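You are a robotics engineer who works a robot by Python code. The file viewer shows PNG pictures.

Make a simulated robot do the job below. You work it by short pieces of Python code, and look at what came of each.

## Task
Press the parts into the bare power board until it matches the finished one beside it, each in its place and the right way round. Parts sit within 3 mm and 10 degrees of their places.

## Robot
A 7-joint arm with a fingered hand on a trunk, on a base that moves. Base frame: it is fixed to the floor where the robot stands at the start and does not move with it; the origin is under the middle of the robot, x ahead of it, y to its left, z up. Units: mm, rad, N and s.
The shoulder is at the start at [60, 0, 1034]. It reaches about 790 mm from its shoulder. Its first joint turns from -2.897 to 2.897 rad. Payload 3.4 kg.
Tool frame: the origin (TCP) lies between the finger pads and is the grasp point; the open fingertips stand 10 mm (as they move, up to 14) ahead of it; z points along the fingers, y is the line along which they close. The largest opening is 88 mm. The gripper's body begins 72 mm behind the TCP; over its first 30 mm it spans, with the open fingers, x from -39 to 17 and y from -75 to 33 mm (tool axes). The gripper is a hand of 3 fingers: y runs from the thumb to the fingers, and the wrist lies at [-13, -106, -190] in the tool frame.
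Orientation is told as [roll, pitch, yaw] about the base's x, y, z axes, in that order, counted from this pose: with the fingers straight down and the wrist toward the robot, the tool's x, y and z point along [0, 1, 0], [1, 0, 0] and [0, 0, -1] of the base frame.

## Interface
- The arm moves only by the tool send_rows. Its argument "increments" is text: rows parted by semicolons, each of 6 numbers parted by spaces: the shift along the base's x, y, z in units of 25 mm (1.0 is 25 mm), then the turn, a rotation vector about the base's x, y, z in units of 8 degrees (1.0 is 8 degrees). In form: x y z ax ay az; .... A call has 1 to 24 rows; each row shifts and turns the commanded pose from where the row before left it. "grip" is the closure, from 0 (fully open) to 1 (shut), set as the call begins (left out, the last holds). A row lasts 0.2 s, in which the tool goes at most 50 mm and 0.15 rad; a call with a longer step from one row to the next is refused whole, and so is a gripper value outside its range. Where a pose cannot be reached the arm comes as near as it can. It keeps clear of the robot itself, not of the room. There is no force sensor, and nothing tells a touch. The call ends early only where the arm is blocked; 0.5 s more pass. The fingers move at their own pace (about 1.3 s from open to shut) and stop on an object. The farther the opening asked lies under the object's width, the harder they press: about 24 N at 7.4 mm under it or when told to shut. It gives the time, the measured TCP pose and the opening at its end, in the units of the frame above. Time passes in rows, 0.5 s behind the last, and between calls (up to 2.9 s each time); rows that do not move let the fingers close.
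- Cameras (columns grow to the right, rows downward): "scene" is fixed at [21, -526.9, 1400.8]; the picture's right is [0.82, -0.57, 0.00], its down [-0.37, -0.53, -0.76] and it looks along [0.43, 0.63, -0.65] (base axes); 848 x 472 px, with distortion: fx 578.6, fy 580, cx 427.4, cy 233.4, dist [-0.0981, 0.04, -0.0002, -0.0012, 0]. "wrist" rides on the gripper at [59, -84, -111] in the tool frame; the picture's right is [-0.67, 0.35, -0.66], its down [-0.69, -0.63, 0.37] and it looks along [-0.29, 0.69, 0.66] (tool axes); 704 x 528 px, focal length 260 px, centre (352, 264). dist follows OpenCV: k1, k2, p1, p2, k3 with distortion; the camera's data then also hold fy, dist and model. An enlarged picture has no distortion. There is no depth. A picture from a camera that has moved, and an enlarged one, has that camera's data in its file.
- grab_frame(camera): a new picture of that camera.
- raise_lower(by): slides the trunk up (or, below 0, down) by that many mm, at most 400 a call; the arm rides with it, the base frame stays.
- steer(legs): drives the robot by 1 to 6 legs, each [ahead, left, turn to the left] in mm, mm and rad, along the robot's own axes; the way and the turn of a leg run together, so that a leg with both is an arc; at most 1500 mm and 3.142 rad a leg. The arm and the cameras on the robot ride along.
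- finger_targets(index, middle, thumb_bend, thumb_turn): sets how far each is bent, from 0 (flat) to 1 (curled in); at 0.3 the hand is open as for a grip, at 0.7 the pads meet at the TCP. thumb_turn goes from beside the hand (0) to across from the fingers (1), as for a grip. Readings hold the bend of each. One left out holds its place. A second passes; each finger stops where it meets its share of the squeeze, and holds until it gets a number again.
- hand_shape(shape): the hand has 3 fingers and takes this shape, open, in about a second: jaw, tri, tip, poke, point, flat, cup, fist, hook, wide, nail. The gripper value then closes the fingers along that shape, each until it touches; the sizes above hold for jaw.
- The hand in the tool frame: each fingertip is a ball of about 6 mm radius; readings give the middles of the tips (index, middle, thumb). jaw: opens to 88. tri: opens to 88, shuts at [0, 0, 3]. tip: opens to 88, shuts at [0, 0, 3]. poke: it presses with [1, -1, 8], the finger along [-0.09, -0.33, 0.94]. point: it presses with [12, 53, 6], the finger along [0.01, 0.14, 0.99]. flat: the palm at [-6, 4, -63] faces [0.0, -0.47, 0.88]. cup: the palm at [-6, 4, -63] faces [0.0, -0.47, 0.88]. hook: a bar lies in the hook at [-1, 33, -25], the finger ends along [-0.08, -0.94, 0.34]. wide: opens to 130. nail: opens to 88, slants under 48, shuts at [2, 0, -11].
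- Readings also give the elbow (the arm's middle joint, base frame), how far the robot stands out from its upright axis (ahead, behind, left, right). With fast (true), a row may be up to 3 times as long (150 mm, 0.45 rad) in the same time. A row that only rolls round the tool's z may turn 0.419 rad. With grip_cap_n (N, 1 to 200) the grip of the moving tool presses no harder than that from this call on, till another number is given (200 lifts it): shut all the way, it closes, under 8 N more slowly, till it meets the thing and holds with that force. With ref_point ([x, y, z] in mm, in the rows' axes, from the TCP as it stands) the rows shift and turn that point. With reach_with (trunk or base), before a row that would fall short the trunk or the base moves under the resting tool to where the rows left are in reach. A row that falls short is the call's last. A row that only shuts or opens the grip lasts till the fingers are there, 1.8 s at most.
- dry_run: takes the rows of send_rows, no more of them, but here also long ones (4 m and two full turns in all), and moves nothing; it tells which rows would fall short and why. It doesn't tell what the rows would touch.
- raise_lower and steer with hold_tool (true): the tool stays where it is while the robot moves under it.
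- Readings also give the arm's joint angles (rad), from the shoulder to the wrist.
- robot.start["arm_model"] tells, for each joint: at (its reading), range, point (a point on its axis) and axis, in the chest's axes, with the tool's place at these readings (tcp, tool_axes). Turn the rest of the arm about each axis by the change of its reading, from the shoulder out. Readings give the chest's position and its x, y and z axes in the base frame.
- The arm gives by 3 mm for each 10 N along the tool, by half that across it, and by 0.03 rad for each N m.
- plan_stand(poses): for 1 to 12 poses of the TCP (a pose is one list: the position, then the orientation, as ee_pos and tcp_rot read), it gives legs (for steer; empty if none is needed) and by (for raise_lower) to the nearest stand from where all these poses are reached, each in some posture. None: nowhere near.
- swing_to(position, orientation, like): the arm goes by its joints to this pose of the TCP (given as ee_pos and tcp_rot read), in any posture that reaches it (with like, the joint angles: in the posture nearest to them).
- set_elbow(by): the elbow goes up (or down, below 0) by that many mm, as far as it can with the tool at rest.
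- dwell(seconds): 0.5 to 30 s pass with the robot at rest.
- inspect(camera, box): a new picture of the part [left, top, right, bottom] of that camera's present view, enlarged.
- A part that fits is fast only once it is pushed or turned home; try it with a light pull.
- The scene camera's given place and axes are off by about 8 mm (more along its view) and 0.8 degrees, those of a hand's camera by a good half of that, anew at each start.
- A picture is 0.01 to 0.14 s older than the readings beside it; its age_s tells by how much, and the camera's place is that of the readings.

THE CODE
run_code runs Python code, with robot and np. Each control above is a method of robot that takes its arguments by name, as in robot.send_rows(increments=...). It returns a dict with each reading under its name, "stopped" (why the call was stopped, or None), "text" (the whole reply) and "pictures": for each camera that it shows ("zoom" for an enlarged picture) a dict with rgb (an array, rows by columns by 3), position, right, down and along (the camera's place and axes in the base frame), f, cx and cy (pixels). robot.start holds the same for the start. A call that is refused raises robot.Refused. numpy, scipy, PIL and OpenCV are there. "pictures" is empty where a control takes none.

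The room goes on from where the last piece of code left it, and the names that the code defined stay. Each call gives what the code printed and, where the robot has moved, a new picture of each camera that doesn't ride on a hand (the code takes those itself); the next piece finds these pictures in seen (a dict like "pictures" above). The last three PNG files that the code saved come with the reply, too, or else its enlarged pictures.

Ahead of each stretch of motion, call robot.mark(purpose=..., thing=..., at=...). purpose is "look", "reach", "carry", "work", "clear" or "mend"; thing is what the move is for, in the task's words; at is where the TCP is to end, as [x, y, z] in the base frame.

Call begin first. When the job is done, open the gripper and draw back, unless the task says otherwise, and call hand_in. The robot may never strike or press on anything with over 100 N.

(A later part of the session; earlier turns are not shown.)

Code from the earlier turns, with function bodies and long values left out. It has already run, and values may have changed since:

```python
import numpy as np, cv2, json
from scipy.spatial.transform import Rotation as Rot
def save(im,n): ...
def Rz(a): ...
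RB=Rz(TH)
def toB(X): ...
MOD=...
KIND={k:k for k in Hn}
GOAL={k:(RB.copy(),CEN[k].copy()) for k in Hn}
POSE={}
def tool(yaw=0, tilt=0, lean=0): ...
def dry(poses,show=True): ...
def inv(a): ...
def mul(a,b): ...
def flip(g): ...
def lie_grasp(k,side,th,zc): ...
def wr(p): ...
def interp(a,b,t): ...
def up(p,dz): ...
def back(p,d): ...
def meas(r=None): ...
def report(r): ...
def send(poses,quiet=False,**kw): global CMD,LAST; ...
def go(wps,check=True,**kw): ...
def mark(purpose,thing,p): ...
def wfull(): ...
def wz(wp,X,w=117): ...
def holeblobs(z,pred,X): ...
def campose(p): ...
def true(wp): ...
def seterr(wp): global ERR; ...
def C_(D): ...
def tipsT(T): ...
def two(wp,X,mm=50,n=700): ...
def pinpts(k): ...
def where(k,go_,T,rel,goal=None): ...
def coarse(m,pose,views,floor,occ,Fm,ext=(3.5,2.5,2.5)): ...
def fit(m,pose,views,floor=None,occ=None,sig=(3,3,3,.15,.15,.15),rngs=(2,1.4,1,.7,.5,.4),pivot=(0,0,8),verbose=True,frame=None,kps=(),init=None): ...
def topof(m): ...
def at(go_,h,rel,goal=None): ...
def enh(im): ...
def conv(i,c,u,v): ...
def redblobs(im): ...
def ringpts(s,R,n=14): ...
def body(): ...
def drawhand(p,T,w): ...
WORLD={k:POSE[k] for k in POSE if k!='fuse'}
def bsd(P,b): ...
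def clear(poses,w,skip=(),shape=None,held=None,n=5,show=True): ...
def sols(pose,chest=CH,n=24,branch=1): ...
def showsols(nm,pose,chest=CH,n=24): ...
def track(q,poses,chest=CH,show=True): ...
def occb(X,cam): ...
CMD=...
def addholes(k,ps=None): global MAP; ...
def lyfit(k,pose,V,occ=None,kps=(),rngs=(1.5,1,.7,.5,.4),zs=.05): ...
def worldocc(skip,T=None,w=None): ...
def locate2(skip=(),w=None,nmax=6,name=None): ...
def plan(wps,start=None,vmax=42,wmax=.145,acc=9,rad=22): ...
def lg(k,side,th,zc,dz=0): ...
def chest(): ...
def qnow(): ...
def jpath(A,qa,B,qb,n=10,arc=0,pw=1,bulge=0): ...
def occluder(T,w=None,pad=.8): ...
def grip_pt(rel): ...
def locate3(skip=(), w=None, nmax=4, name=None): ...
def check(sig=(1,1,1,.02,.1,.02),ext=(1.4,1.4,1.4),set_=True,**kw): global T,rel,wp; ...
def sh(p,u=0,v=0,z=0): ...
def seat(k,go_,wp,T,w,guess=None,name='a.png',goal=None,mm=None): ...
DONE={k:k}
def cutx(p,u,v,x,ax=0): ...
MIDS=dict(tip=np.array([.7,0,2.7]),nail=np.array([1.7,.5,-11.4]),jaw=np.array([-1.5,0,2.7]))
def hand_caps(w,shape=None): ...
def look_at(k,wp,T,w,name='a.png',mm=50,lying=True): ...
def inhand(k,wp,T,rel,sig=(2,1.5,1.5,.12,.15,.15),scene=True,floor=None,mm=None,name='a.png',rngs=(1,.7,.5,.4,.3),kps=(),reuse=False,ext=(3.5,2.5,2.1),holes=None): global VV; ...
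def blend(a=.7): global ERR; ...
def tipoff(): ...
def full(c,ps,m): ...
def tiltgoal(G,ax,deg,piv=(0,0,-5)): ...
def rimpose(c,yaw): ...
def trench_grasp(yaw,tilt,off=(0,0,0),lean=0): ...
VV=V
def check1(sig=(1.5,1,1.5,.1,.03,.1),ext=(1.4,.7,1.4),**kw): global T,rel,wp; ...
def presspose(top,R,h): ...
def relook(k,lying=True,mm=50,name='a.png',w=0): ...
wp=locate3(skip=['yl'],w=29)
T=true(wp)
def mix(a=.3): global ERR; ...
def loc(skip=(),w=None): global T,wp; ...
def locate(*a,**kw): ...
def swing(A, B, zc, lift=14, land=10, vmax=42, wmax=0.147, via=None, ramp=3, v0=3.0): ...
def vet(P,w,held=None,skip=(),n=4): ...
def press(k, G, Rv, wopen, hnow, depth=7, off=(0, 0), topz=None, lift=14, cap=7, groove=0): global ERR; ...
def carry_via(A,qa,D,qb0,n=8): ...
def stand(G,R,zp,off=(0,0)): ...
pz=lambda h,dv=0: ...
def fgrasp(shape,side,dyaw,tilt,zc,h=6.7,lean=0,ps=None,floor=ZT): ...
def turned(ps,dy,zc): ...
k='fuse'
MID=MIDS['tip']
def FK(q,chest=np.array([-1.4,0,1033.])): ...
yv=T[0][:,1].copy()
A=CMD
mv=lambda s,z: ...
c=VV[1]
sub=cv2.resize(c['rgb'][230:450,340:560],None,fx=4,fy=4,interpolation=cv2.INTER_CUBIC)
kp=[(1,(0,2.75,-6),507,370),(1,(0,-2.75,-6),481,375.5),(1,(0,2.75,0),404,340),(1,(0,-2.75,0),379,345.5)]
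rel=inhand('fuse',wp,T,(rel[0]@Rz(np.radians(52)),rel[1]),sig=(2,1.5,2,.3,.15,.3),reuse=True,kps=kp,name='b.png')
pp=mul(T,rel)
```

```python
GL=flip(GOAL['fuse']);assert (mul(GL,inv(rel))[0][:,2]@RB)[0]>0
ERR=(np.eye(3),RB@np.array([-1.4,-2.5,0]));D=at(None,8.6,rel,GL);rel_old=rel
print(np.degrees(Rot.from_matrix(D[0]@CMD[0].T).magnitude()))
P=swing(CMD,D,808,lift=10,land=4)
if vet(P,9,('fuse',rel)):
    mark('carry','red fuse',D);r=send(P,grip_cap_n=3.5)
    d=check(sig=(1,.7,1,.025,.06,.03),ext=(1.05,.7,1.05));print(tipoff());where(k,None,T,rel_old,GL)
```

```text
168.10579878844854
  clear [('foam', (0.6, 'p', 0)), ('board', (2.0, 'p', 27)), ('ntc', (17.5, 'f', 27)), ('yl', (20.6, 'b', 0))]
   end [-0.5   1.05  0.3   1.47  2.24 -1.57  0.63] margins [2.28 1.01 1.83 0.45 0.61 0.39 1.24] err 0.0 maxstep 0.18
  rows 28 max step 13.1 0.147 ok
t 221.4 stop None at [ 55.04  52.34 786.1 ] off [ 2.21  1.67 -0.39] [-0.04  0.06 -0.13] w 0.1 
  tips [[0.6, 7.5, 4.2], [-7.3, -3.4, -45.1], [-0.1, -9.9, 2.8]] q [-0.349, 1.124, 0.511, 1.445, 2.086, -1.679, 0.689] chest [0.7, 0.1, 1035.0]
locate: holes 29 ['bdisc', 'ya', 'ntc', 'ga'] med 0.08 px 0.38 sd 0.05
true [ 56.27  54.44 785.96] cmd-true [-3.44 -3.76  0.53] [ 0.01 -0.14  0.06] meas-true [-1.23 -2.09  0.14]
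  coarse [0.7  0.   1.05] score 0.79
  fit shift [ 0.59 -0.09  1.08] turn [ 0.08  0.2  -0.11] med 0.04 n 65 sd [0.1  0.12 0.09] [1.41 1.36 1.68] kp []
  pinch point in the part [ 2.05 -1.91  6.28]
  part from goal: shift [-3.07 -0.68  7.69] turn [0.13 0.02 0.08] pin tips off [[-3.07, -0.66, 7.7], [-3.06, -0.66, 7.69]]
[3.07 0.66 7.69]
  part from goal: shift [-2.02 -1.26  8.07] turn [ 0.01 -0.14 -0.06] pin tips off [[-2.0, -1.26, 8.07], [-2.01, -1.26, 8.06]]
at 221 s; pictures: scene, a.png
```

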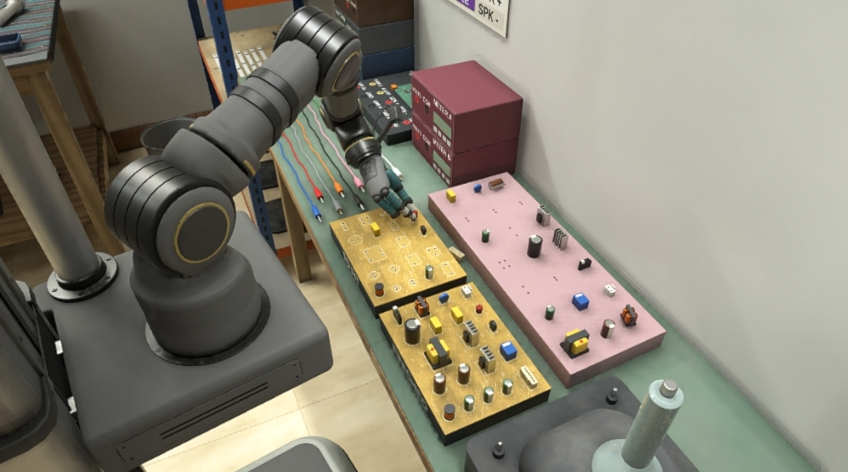

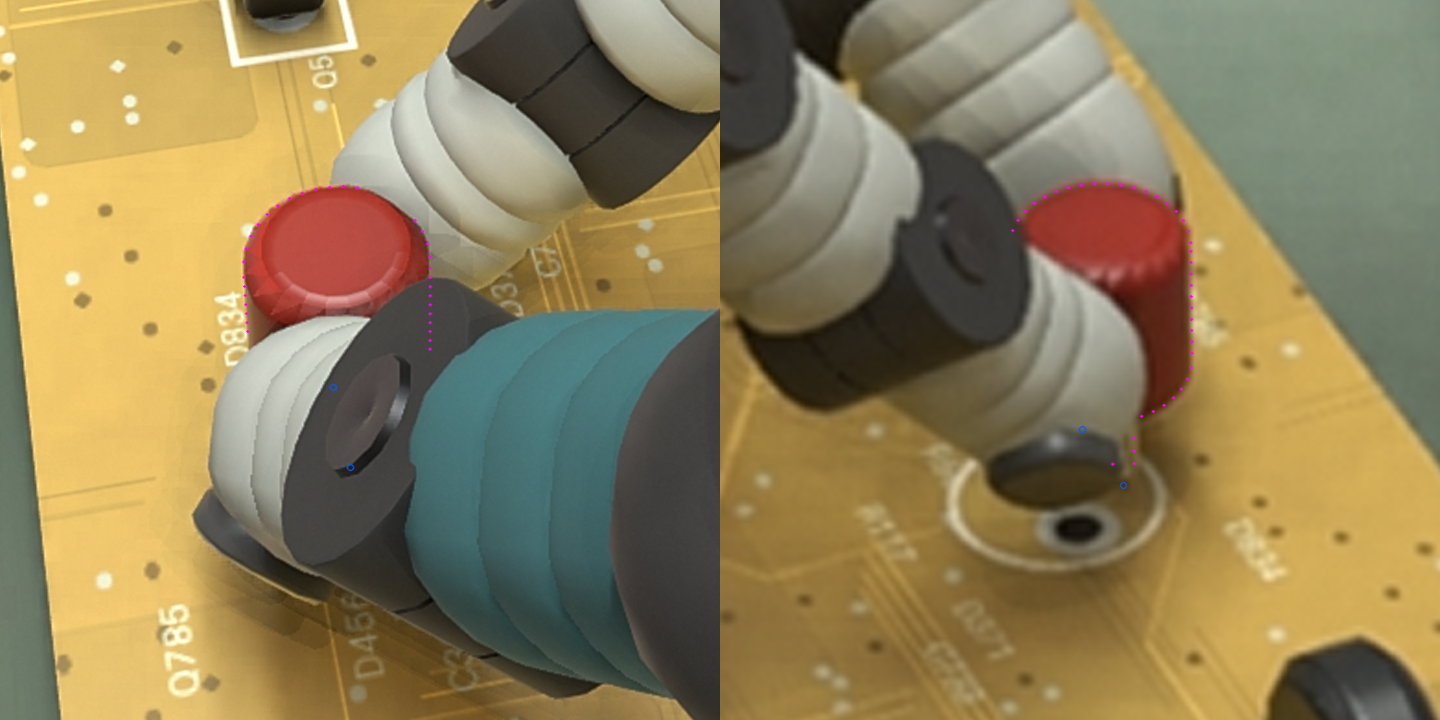

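```python
def centre(tol=.7,h=6.9,sig=(.6,.5,.6,.012,.03,.02),gain=.85,n=3,scene=True):
    o=tipoff()
    for i in range(n):
        if np.linalg.norm(o[:2])<tol and o[2]<8.2: break
        send([sh(CMD,-o[0]*gain,-o[1]*gain,min(h-o[2],1))],quiet=True)
        check(sig=sig,ext=None,name='b.png',scene=scene);o=tipoff();print('   tips',o)
    return o
o=centre()
if np.linalg.norm(o[:2])<.8:
    mark('work','red fuse',at(None,0,rel,GL));a=sh(CMD,-o[0]*.5,-o[1]*.5,0)
    r=send([up(a,-z) for z in np.linspace(0,o[2]-1.2,5)[1:]])
    d=check(sig=(1,.6,1.5,.05,.08,.05),ext=(1.4,.7,1.4),set_=False);print(tipoff())
```

```text
locate: holes 29 ['ya', 'ntc', 'ga', 'bcon'] med 0.11 px 0.38 sd 0.05
true [ 53.97  53.33 785.48] cmd-true [-3.75 -3.22  0.22] [ 0.01 -0.12  0.05] meas-true [-1.06 -2.93 -0.18]
  fit shift [ 0.06 -0.06 -0.01] turn [-0.05 -1.54 -0.08] med 0.06 n 66 sd [0.1  0.12 0.1 ] [0.68 1.09 1.14] kp []
  pinch point in the part [ 2.11 -1.88  6.23]
  part from goal: shift [-0.69  0.32  7.19] turn [-0.64 -1.31  0.07] pin tips off [[-0.56, 0.25, 7.16], [-0.55, 0.25, 7.22]]
   tips [ 0.55 -0.25  7.19]
t 223.1 stop None at [ 50.26  52.51 782.1 ] off [0.31 2.28 2.39] [-0.17  0.07 -0.07] w 0.1 
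  tips [[0.6, 7.5, 4.2], [-7.3, -3.4, -45.1], [0.4, -8.5, 3.8]] q [-0.356, 1.136, 0.51, 1.447, 2.084, -1.672, 0.702] chest [0.3, 0.1, 1035.1]
locate: holes 28 ['ya', 'ntc', 'ga', 'bcon'] med 0.12 px 0.38 sd 0.05
true [ 52.32  54.34 781.13] cmd-true [-2.38 -4.11 -1.42]
  coarse [ 1.4   0.35 -1.05] score 0.78
  fit shift [ 1.2   0.3  -0.81] turn [0.11 3.69 0.76] med 0.05 n 76 sd [0.1  0.16 0.09] [2.61 1.17 2.59] kp []
  pinch point in the part [ 2.28 -2.29  4.82]
  part from goal: shift [ 0.49 -0.12  4.44] turn [ 0.92  2.18 -0.31] pin tips off [[0.27, -0.02, 4.49], [0.24, -0.02, 4.4]]
[-0.26  0.02  4.44]
at 223 s; pictures: scene, b.png, a.png
```

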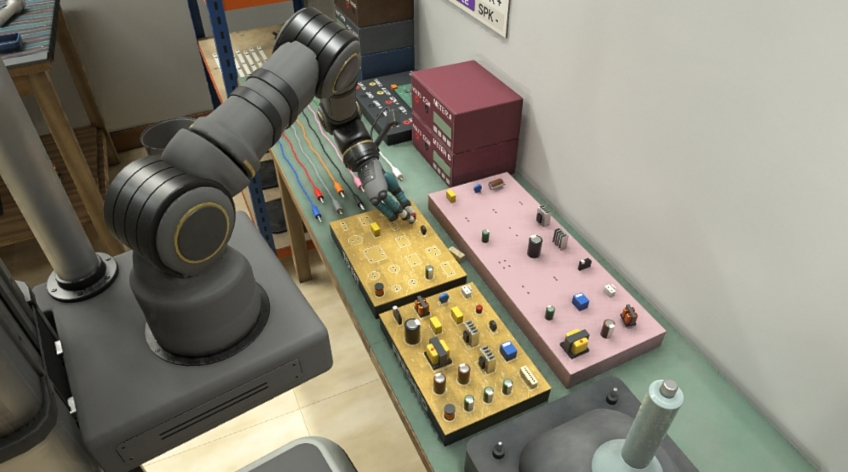

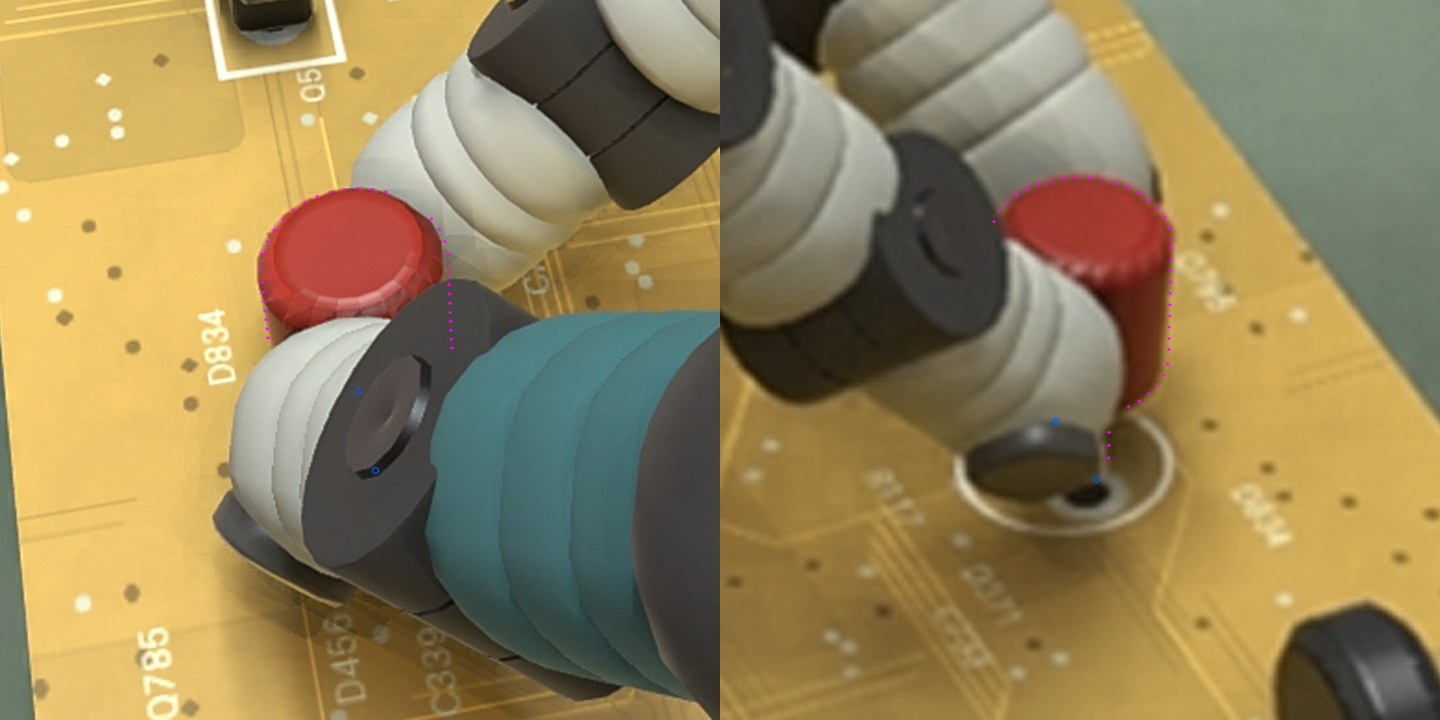

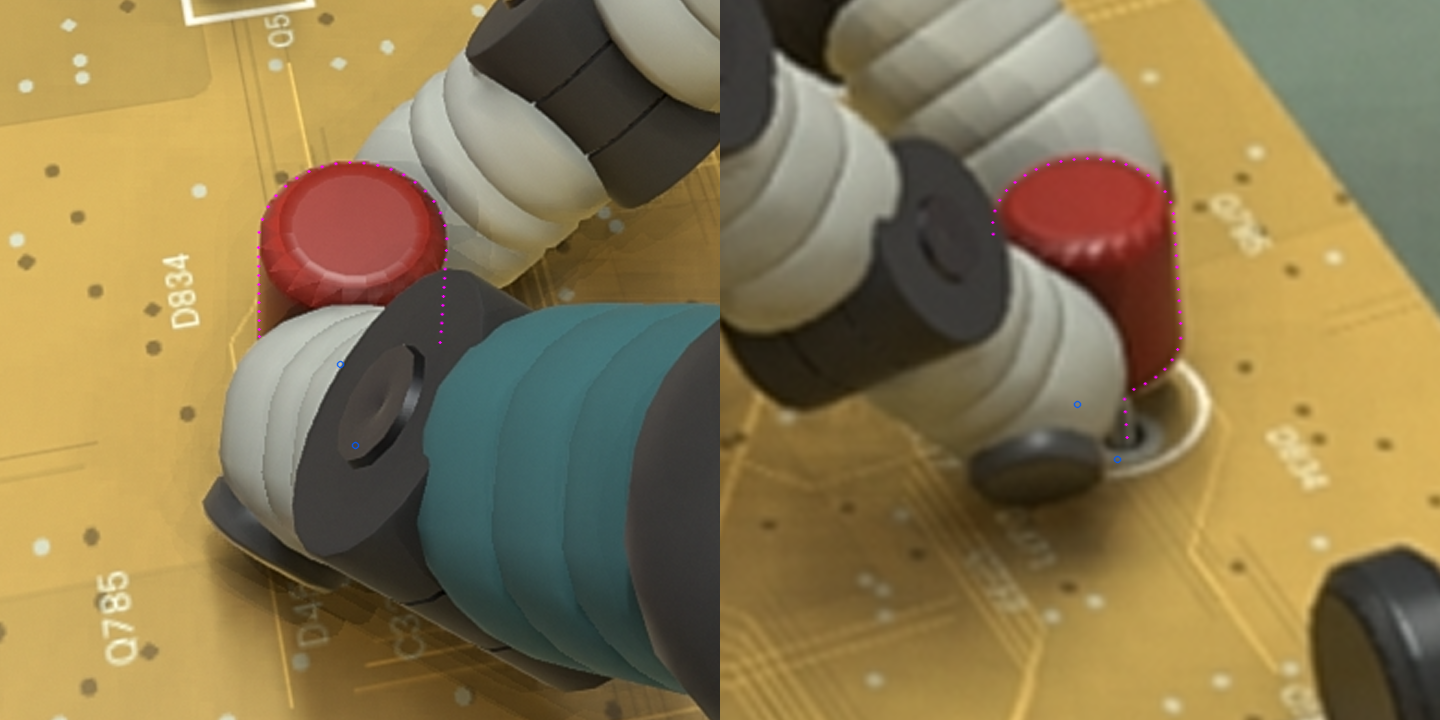

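```python
r=send([sh(CMD,.5,-.2,-1.3),sh(CMD,.9,-.3,-2.8)],grip_cap_n=4.5)
d=check(sig=(1,.6,1.5,.05,.08,.05),ext=(1.4,.7,1.4),set_=False);print(tipoff())
```

```text
t 223.8 stop None at [ 51.03  54.05 780.5 ] off [0.19 4.12 3.59] [-0.09 -0.12 -0.07] w 0.1 
  tips [[0.6, 7.5, 4.2], [-6.9, -2.6, -45.8], [2.2, -7.8, 2.7]] q [-0.356, 1.141, 0.508, 1.445, 2.082, -1.67, 0.705] chest [-0.7, 1.5, 1034.4]
locate: holes 28 ['ya', 'ntc', 'ga', 'bcon'] med 0.11 px 0.39 sd 0.05
true [ 52.43  54.39 779.73] cmd-true [-1.59 -4.46 -2.82]
  coarse [ 1.05 -0.35  0.  ] score 0.76
  fit shift [ 1.24 -0.3  -0.11] turn [ 0.07 -3.28 -0.72] med 0.04 n 79 sd [0.09 0.18 0.1 ] [2.6  1.26 2.54] kp []
  pinch point in the part [ 3.13 -2.46  3.88]
  part from goal: shift [-0.27 -0.14  3.79] turn [-0.53 -0.76  0.21] pin tips off [[-0.2, -0.19, 3.77], [-0.18, -0.19, 3.82]]
[0.19 0.19 3.79]
at 224 s; pictures: scene, a.png
```

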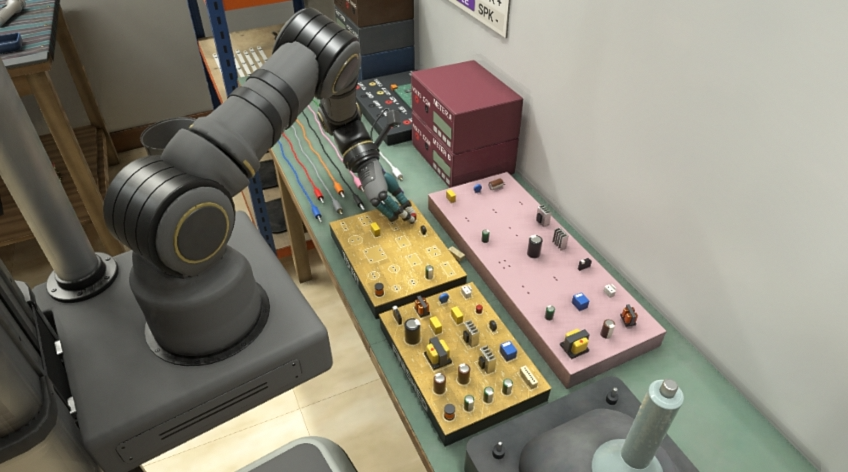

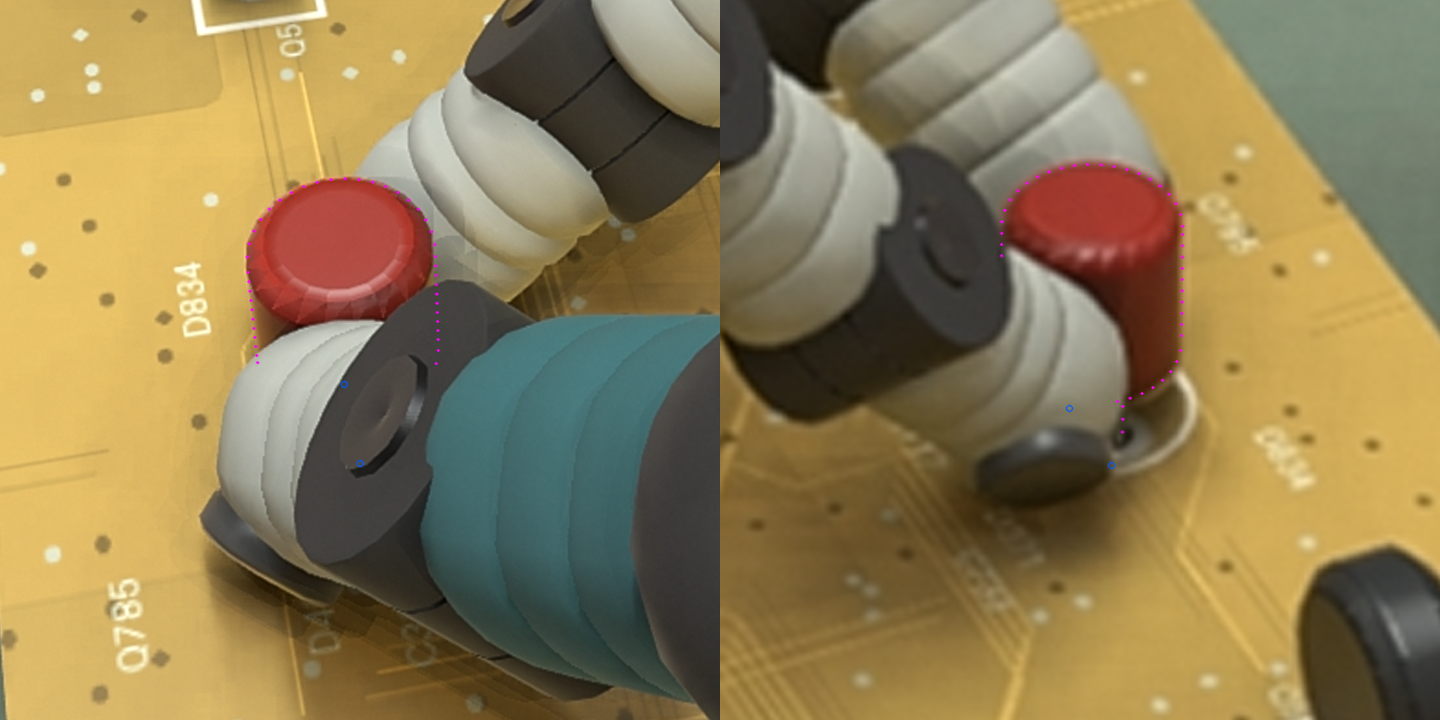

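```python
def upright(k,G,Rv,wopen,hnow,clr=5,back=(0,0,0),relax=(0,0,0),topz=None,pre=2):
    # let go, then rise over the top while turning upright
    top=G[1]+[0,0,topz or topof(MOD[KIND[k]])];A0=CMD;A=sh(CMD,*relax);B=C_(presspose(top,Rv,6+hnow+clr))
    ang=Rot.from_matrix(B[0]@A[0].T).magnitude();n=max(int(np.ceil(ang/.14))+1,3)
    v=np.r_[.5,np.ones(n-2),.5];s=np.cumsum(v)/v.sum();mA=A[1]+A[0]@MID;mB=B[1]+B[0]@MID;P=[interp(A0,A,(i+1)/pre) for i in range(pre)]
    for t in s:
        R=interp(A,B,t)[0];X=mA+(mB-mA)*t;X[2]=mA[2]+(mB[2]-mA[2])*min(1,t*1.35);P.append((R,X-R@MID))
    return P
yaw=np.degrees(np.arctan2(*(T[0][:,1]@RB)[[1,0]]));print(yaw)
Rv=tool(-110);ERR=(np.eye(3),RB@np.array([-2.5,-3.5,0]))
P=upright('fuse',GL,Rv,18,3.8,clr=6,relax=(-.6,.6,2));WORLD['fuse']=up(GL,3.8)
if vet(P,18):
    mark('work','red fuse',P[-1]);r=send(P,grip=1-19/88)
    loc(['fuse'],19);q=seat('fuse',None,wp,T,19,goal=GL,guess=up(GL,3.8))
```

```text
-122.93453690933535
  clear [('board', (-1.3, 'f', 0)), ('fuse', (-0.8, 'f', 0)), ('meter', (11.6, 'b', 8)), ('yl', (13.2, 'f', 0))]
   end [ 0.03  1.04  0.76  1.46  2.26 -1.61 -0.1 ] margins [2.49 0.93 1.8  1.03 0.6  0.36 2.3 ] err 0.0 maxstep 0.14
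  rows 9 max step 4.6 0.132 ok
t 225.9 stop None at [ 54.67  48.84 798.7 ] off [ 0.61  1.59 -0.32] [ 0.19  0.18 -0.15] w 20.2 
  tips [[0.9, 16.3, 3.2], [-7.4, -3.3, -40.6], [0.5, -16.0, 2.5]] q [0.017, 1.037, 0.745, 1.447, 2.279, -1.609, -0.11] chest [0.6, 1.7, 1034.4]
locate: holes 41 ['ya', 'ga', 'big', 'ntc'] med 0.06 px 0.51 sd 0.04
true [ 55.17  50.79 798.95] cmd-true [-1.11 -3.54  0.07]
  coarse [ 0.34 -0.01 -0.35] score 0.81
  SEAT fuse shift [-0.32  0.09  3.42] turn [-0.43 -1.76  0.01]
at 226 s; pictures: scene, a.png
```

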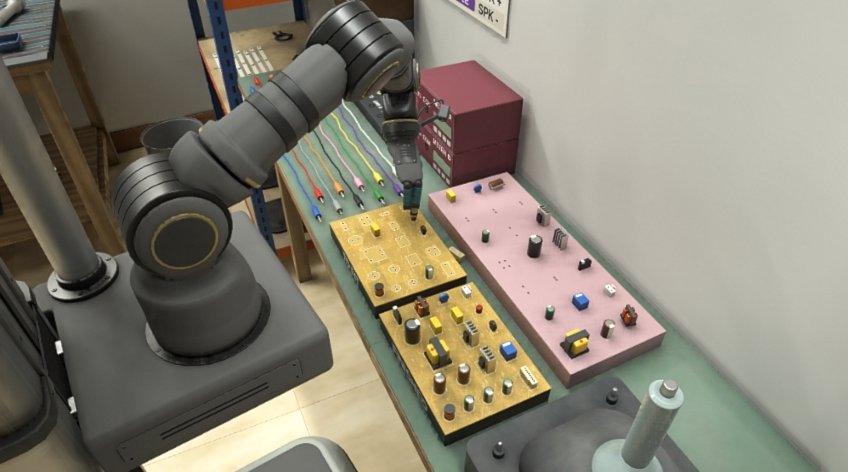

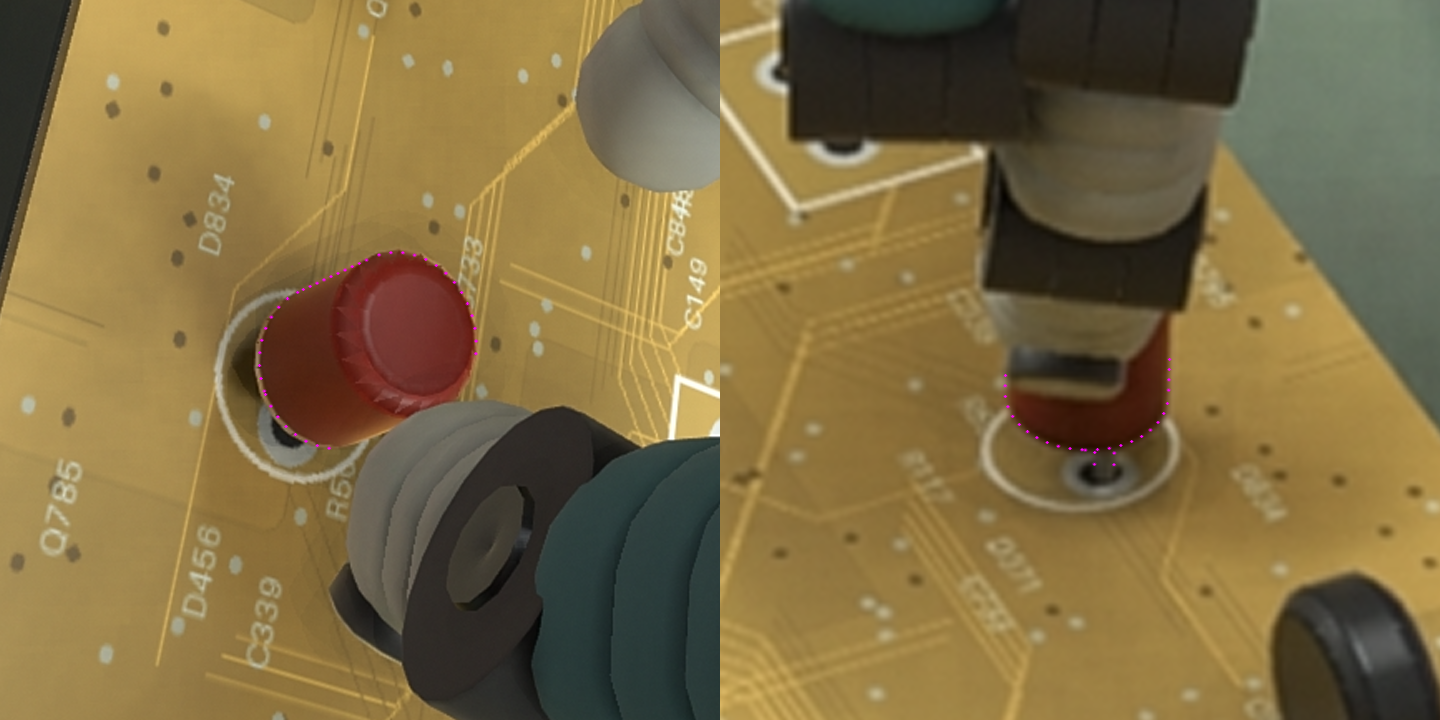

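```python
LAST=robot.hand_shape(shape='jaw');SHAPE='jaw';MID=MIDS['jaw'];mix(.6)
pz=lambda h:C_(stand(GL,Rv,10+5.3+h,(-.5,0)))
r=send([pz(10.5)]*3+[pz(9.5),pz(8),pz(7)],grip=1,grip_cap_n=10)
loc(['fuse'],0);o=(T[1]-stand(GL,Rv,10+5.3+7,(-.5,0))[1])@RB;print(o)
a=sh(CMD,-o[0]*.8,-o[1]*.8,0)
r=send([up(a,-z) for z in (2,4.5,7,9.5,12,14.5,16,16)])
loc(['fuse'],0);q=seat('fuse',None,wp,T,0,goal=GL,guess=GL);grip_pt(mul(inv(T),q))
```

```text
t 228.8 stop None at [ 59.16  48.63 795.2 ] off [ 1.08  1.6  -0.48] [ 0.1  -0.06 -0.17] w 47.5 
  tips [[4.8, 27.4, 3.7], [-8.9, 26.1, 2.9], [0.6, -32.2, 3.2]] q [0.014, 1.052, 0.738, 1.426, 2.272, -1.611, -0.117] chest [0.5, 1.7, 1034.4]
locate: holes 34 ['ya', 'ga', 'big', 'ntc'] med 0.06 px 0.59 sd 0.04
true [ 59.75  50.44 795.36] cmd-true [-1.67 -3.42  0.32]
[ 0.65  0.62 -0.16]
t 231.8 stop None at [ 56.69  48.25 786.4 ] off [-0.87  1.72  6.72] [ 0.15 -0.26 -0.17] w 0.0 
  tips [[6.1, 0.0, 3.6], [-9.0, -0.6, 3.2], [-0.9, -6.5, 1.6]] q [0.01, 1.072, 0.73, 1.428, 2.262, -1.59, -0.108] chest [-1.2, 0.0, 1034.0]
locate: holes 31 ['ya', 'ga', 'ntc', 'bcon'] med 0.1 px 0.63 sd 0.03
true [ 57.39  49.24 785.99] cmd-true [ 0.17 -2.71 -6.3 ]
  coarse [ 0.34 -0.01 -0.7 ] score 0.95
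  SEAT fuse shift [-0.38  0.19 -0.6 ] turn [-0.59 -1.48  0.  ]
  pinch point in the part [ 1.96  0.41 13.33]
at 232 s; pictures: scene, a.png
```

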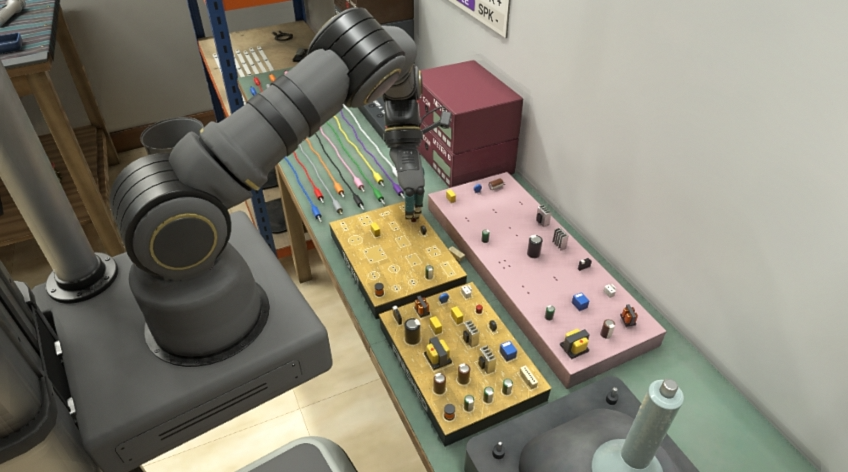

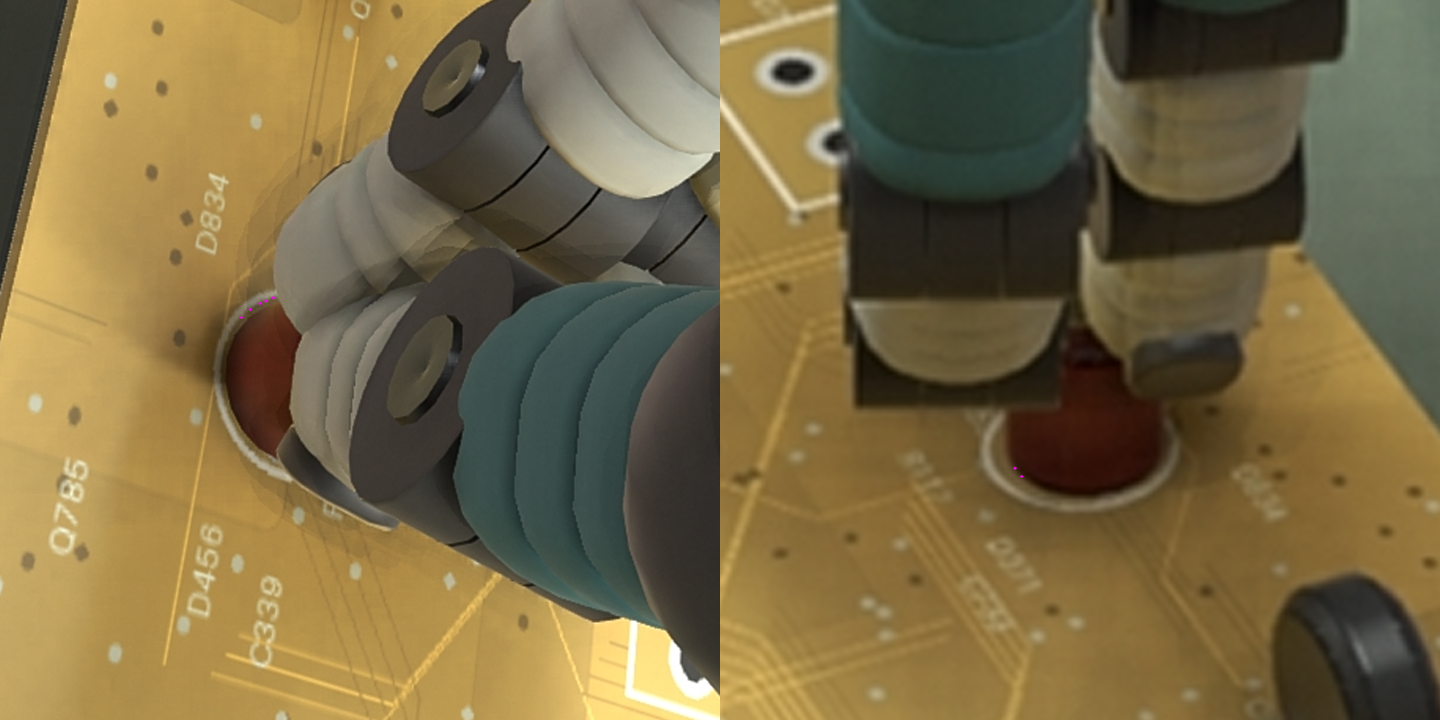

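```python
WORLD['fuse']=GL;DONE['fuse']='fuse'
MID=MIDS['tip']
for side in (1,-1):
  for th in (35,42):
    g=lg('brl',side,th,15);print(side,th,(g[0][:,1]@RB).round(2),clear(g,26,shape='tip',skip=['brl'],n=4,show=False),np.linalg.norm(wr(g)-[60,0,1034]).round())
    rel=mul(inv(g),POSE['brl'])
    for go_ in ('br2','br1'):
        D=mul(up(GOAL[go_],2),inv(rel));print('    ',go_,(D[0][:,2]@RB).round(2),(D[0][:,1]@RB).round(2),wr(D).round(),'d',np.linalg.norm(wr(D)-[60,0,1034]).round(),clear(D,24,shape='tip',skip=['brl'],n=4,show=False))
MID=MIDS['jaw']
print(MOD['bcon'],MOD['br'])
```

```text
1 35 [-0.15  0.99  0.  ] [('foam', (2.4, 'f', 0)), ('bdisc', (18.5, 'f', 0)), ('meter', (22.3, 'f', 0)), ('ga', (31.8, 'b', 0))] 460.0
     br2 [ 0.77  0.19 -0.61] [ 0.24 -0.97 -0.  ] [180. 135. 895.] d 227.0 [('platform', (-32.4, 'b', 0)), ('ind', (9.0, 'f', 0)), ('board', (10.1, 'f', 0)), ('gl', (32.6, 'f', 0))]
     br1 [ 0.77  0.19 -0.61] [ 0.24 -0.97 -0.  ] [145. 140. 895.] d 215.0 [('platform', (-40.7, 'b', 0)), ('ind', (4.0, 'f', 0)), ('board', (10.1, 'f', 0)), ('bench', (40.1, 'f', 0))]
1 42 [-0.15  0.99  0.  ] [('foam', (2.4, 'f', 0)), ('bdisc', (17.2, 'f', 0)), ('ga', (20.0, 'b', 0)), ('meter', (22.7, 'f', 0))] 444.0
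     br2 [ 0.69  0.17 -0.71] [ 0.24 -0.97 -0.  ] [194. 136. 914.] d 225.0 [('platform', (-9.3, 'b', 0)), ('board', (10.1, 'f', 0)), ('ind', (13.3, 'f', 0)), ('gl', (32.5, 'f', 0))]
     br1 [ 0.69  0.17 -0.71] [ 0.24 -0.97 -0.  ] [160. 141. 914.] d 210.0 [('platform', (-22.0, 'b', 0)), ('ind', (5.1, 'f', 0)), ('board', (10.1, 'f', 0)), ('bench', (40.1, 'f', 0))]
-1 35 [ 0.15 -0.99  0.  ] [('meter', (-13.8, 'b', 0)), ('foam', (1.9, 'f', 0)), ('bdisc', (9.8, 'f', 0)), ('ya', (36.4, 'b', 0))] 494.0
     br2 [ 0.77  0.19 -0.61] [-0.24  0.97  0.  ] [214. -75. 916.] d 208.0 [('platform', (7.8, 'b', 0)), ('board', (10.7, 'f', 0)), ('ind', (17.6, 'f', 0)), ('gl', (31.6, 'f', 0))]
     br1 [ 0.77  0.19 -0.61] [-0.24  0.97  0.  ] [179. -70. 916.] d 182.0 [('platform', (-16.0, 'b', 0)), ('ind', (4.6, 'f', 0)), ('board', (10.7, 'f', 0)), ('bench', (40.7, 'f', 0))]
-1 42 [ 0.15 -0.99  0.  ] [('meter', (-16.5, 'b', 0)), ('foam', (1.9, 'f', 0)), ('bdisc', (6.6, 'f', 0)), ('ya', (26.3, 'b', 0))] 483.0
     br2 [ 0.69  0.17 -0.71] [-0.24  0.97  0.  ] [231. -74. 933.] d 212.0 [('board', (10.7, 'f', 0)), ('ind', (21.7, 'f', 0)), ('platform', (31.0, 'b', 0)), ('gl', (31.6, 'f', 0))]
     br1 [ 0.69  0.17 -0.71] [-0.24  0.97  0.  ] [196. -69. 933.] d 183.0 [('ind', (5.8, 'f', 0)), ('platform', (6.7, 'b', 0)), ('board', (10.7, 'f', 0)), ('bench', (40.7, 'f', 0))]
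[{'t': 'box', 'lo': array([ -4.5, -15. ,   0. ]), 'hi': array([ 4.5, 15. , 11. ]), 'r': 0.5, 'draw': True}, {'t': 'box', 'lo': array([-6.5, -9. ,  3. ]), 'hi': array([-4.5,  9. , 14.2]), 'r': 0.3, 'draw': True}, {'t': 'cyl', 'c': array([ 0., 11., -6.]), 'ax': array([0., 0., 1.]), 'R': 0.6, 'h': 6.0, 'r': 0.0, 'pin': True, 'draw': True}, {'t': 'cyl', 'c': array([  0., -11.,  -6.]), 'ax': array([0., 0., 1.]), 'R': 0.6, 'h': 6.0, 'r': 0.0, 'pin': True, 'draw': True}] [{'t': 'cyl', 'c': array([0., 0., 0.]), 'ax': array([0., 0., 1.]), 'R': 8, 'h': 25, 'r': 1.0, 'pin': False, 'draw': True}, {'t': 'cyl', 'c': array([ 0.  ,  3.75, -6.  ]), 'ax': array([0., 0., 1.]), 'R': 0.6, 'h': 6.0, 'r': 0.0, 'pin': True, 'draw': True}, {'t': 'cyl', 'c': array([ 0.  , -3.75, -6.  ]), 'ax': array([0., 0., 1.]), 'R': 0.6, 'h': 6.0, 'r': 0.0, 'pin': True, 'draw': True}, {'t': 'line', 'a': array([4.65, 6.64, 1.  ]), 'b': array([ 4.65,  6.64, 24.  ]), 'draw': True}, {'t': 'line', 'a': array([ 2.52,  3.6 , 25.15]), 'b': array([ 4.42,  6.31, 25.15]), 'draw': True}, {'t': 'line', 'a': array([-4.65,  6.64,  1.  ]), 'b': array([-4.65,  6.64, 24.  ]), 'draw': True}, {'t': 'line', 'a': array([-2.52,  3.6 , 25.15]), 'b': array([-4.42,  6.31, 25.15]), 'draw': True}]
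at 232 s; pictures: none, as the robot has not moved
```

```python
res_=[]
for side in (1,-1):
    for dy in (-6,-9,-12,-15):
      for tl in (-15,-10,-5,0,5):
        for zc in (4.5,5.5):
            g=fgrasp('tip',side,dy,tl,zc,h=7.3,ps=POSE['bcon']);o=clear(g,37,shape='tip',skip=['bench'],n=3,show=False);res_.append((o[0][1][0],side,dy,tl,zc,o))
res_.sort(key=lambda a:-a[0])
for r_ in res_[:30]: print(r_)
```

```text
(1.9, 1, -9, -5, 4.5, [('foam', (1.9, 'f', 0)), ('bcon', (1.9, 'f', 0)), ('board', (2.5, 'f', 0))])
(1.9, -1, -9, -5, 4.5, [('bcon', (1.9, 'f', 0)), ('foam', (2.0, 'f', 0)), ('board', (2.6, 'f', 0))])
(1.7, 1, -12, -10, 5.5, [('bcon', (1.7, 'f', 0)), ('board', (1.9, 'f', 0)), ('foam', (5.1, 'f', 0))])
(1.7, 1, -12, -5, 4.5, [('bcon', (1.7, 'f', 0)), ('board', (3.6, 'f', 0)), ('foam', (3.8, 'f', 0))])
(1.7, 1, -12, -5, 5.5, [('bcon', (1.7, 'f', 0)), ('foam', (2.8, 'f', 0)), ('board', (4.5, 'f', 0))])
(1.7, -1, -12, -10, 4.5, [('bcon', (1.7, 'f', 0)), ('board', (2.0, 'f', 0)), ('foam', (5.1, 'f', 0))])
(1.7, -1, -12, -10, 5.5, [('bcon', (1.7, 'f', 0)), ('board', (2.8, 'f', 0)), ('foam', (4.1, 'f', 0))])
(1.7, -1, -12, -5, 4.5, [('bcon', (1.7, 'f', 0)), ('foam', (3.1, 'f', 0)), ('board', (4.3, 'f', 0))])
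(1.7, -1, -12, -5, 5.5, [('bcon', (1.7, 'f', 0)), ('foam', (2.2, 'f', 0)), ('board', (5.2, 'f', 0))])
(1.6, -1, -15, -10, 4.5, [('bcon', (1.6, 'f', 0)), ('board', (3.6, 'f', 0)), ('foam', (4.3, 'f', 0))])
(1.6, -1, -15, -5, 4.5, [('bcon', (1.6, 'f', 0)), ('foam', (1.7, 'f', 0)), ('board', (6.0, 'f', 0))])
(1.4, 1, -15, -5, 4.5, [('bcon', (1.4, 'f', 0)), ('board', (2.3, 'f', 0)), ('foam', (5.6, 'f', 0))])
(1.4, 1, -15, -5, 5.5, [('bcon', (1.4, 'f', 0)), ('board', (3.1, 'f', 0)), ('foam', (4.7, 'f', 0))])
(1.4, 1, -15, 0, 4.5, [('bcon', (1.4, 'f', 0)), ('foam', (3.1, 'f', 0)), ('board', (4.9, 'f', 0))])
(1.4, 1, -15, 0, 5.5, [('bcon', (1.4, 'f', 0)), ('foam', (2.1, 'f', 0)), ('board', (5.7, 'f', 0))])
(1.4, -1, -15, -15, 5.5, [('bcon', (1.4, 'f', 0)), ('board', (2.2, 'f', 0)), ('foam', (5.4, 'f', 0))])
(1.4, -1, -15, -10, 5.5, [('bcon', (1.4, 'f', 0)), ('foam', (3.4, 'f', 0)), ('board', (4.5, 'f', 0))])
(1.3, -1, -15, -15, 4.5, [('board', (1.3, 'f', 0)), ('bcon', (1.6, 'f', 0)), ('foam', (6.3, 'f', 0))])
(1.2, 1, -9, -10, 5.5, [('board', (1.2, 'f', 0)), ('bcon', (1.9, 'f', 0)), ('foam', (3.4, 'f', 0))])
(1.2, 1, -12, 0, 4.5, [('foam', (1.2, 'f', 0)), ('bcon', (1.7, 'f', 0)), ('board', (6.2, 'f', 0))])
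(1.2, -1, -9, -10, 5.5, [('board', (1.2, 'f', 0)), ('bcon', (1.9, 'f', 0)), ('foam', (2.9, 'f', 0))])
(1.0, 1, -9, -5, 5.5, [('foam', (1.0, 'f', 0)), ('bcon', (1.9, 'f', 0)), ('board', (3.4, 'f', 0))])
(1.0, 1, -12, -10, 4.5, [('board', (1.0, 'f', 0)), ('bcon', (1.7, 'f', 0)), ('foam', (6.0, 'f', 0))])
(1.0, -1, -9, -5, 5.5, [('foam', (1.0, 'f', 0)), ('bcon', (1.9, 'f', 0)), ('board', (3.5, 'f', 0))])
(0.7, -1, -15, -5, 5.5, [('foam', (0.7, 'f', 0)), ('bcon', (1.4, 'f', 0)), ('board', (6.9, 'f', 0))])
(0.5, 1, -15, -10, 5.5, [('board', (0.5, 'f', 0)), ('bcon', (1.4, 'f', 0)), ('foam', (6.3, 'f', 0))])
(0.5, 1, -15, 5, 4.5, [('foam', (0.5, 'f', 0)), ('bcon', (1.4, 'f', 0)), ('board', (7.4, 'f', 0))])
(0.5, -1, -12, -15, 5.5, [('board', (0.5, 'f', 0)), ('bcon', (1.7, 'f', 0)), ('foam', (4.1, 'f', 0))])
(0.5, -1, -12, 0, 4.5, [('foam', (0.5, 'f', 0)), ('bcon', (1.7, 'f', 0)), ('board', (6.4, 'f', 0))])
(0.3, 1, -9, -10, 4.5, [('board', (0.3, 'f', 0)), ('bcon', (1.9, 'f', 0)), ('foam', (4.3, 'f', 0))])
at 232 s; pictures: none, as the robot has not moved
```

```python
mark('clear','red fuse',up(CMD,32))
r=send([up(CMD,z) for z in (3,7,12,19,26,31,33)])
loc(['fuse'],0);q=seat('fuse',None,wp,T,0,goal=GL,guess=GL,name='b.png');WORLD['fuse']=q
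d=mul(inv(GL),q)
if abs(d[1][2]+.3)<.45:
    k='bcon';m=MOD['bcon'];SHAPE='tip';MID=MIDS['tip'];g=fgrasp('tip',1,-10,-5,5.2,h=7.2,ps=POSE['bcon']);ERR=(np.eye(3),RB@np.array([-1.6,-2.3,0]))
    H=C_(up(g,14));P=swing(CMD,H,812,lift=0,land=36)
    if vet(P,38):
        mark('reach','beige connector',g);LAST=robot.hand_shape(shape='tip');r=send(P,grip=1-38/88,grip_cap_n=10)
        loc(['bcon'],38);q=look_at('bcon',wp,T,38,mm=70)
```

```text
t 233.6 stop None at [ 57.67  47.79 813.5 ] off [0.11 1.26 0.82] [ 0.14 -0.13 -0.17] w 0.0 
  tips [[4.9, 1.1, 2.6], [-10.5, -0.2, 1.3], [-1.1, -3.4, 2.0]] q [0.026, 1.011, 0.756, 1.445, 2.292, -1.634, -0.124] chest [-0.2, 1.1, 1034.3]
locate: holes 43 ['ya', 'ga', 'big', 'ntc'] med 0.07 px 0.5 sd 0.04
true [ 57.99  49.72 812.28] cmd-true [-0.43 -3.19  0.4 ]
  coarse [-0.01 -0.01  0.  ] score 0.9
  SEAT fuse shift [-0.05 -0.   -0.17] turn [ 0.7 -0.2  0. ]
  clear [('foam', (4.6, 'f', 11)), ('board', (5.2, 'f', 11)), ('bcon', (5.7, 'f', 11)), ('meter', (14.1, 'b', 0))]
   end [ 0.21  0.92  0.67  1.81  1.86 -1.27 -0.33] margins [2.62 1.06 1.81 0.72 0.6  0.39 2.61] err 0.0 maxstep 0.1
  rows 12 max step 23.0 0.124 ok
t 237.4 stop None at [ 95.84 -36.06 763.2 ] off [ 1.23  0.87 -1.15] [-0.21 -0.19 -0.15] w 37.3 
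  tips [[-0.1, 24.8, 3.7], [-8.9, -2.9, -39.5], [-0.3, -25.7, 2.4]] q [0.19, 0.92, 0.653, 1.799, 1.873, -1.26, -0.34] chest [-0.2, 1.0, 1034.3]
locate: holes 22 ['ntc', 'hsa', 'ga', 'hsb'] med 0.07 px 0.42 sd 0.03
true [ 96.56 -33.7  763.98] cmd-true [-1.94 -3.22  0.37]
  fit shift [ 0.46  0.17 -0.47] turn [ 0.08  0.01 -0.21] med 0.06 n 233 sd [0.05 0.07 0.07] [0.4  0.42 0.26] kp []
  bcon [ 92.57 -35.76 746.91] axis [0.95 0.3  0.01] y [ 0.3  -0.95 -0.  ]
at 237 s; pictures: scene, b.png, a.png
```

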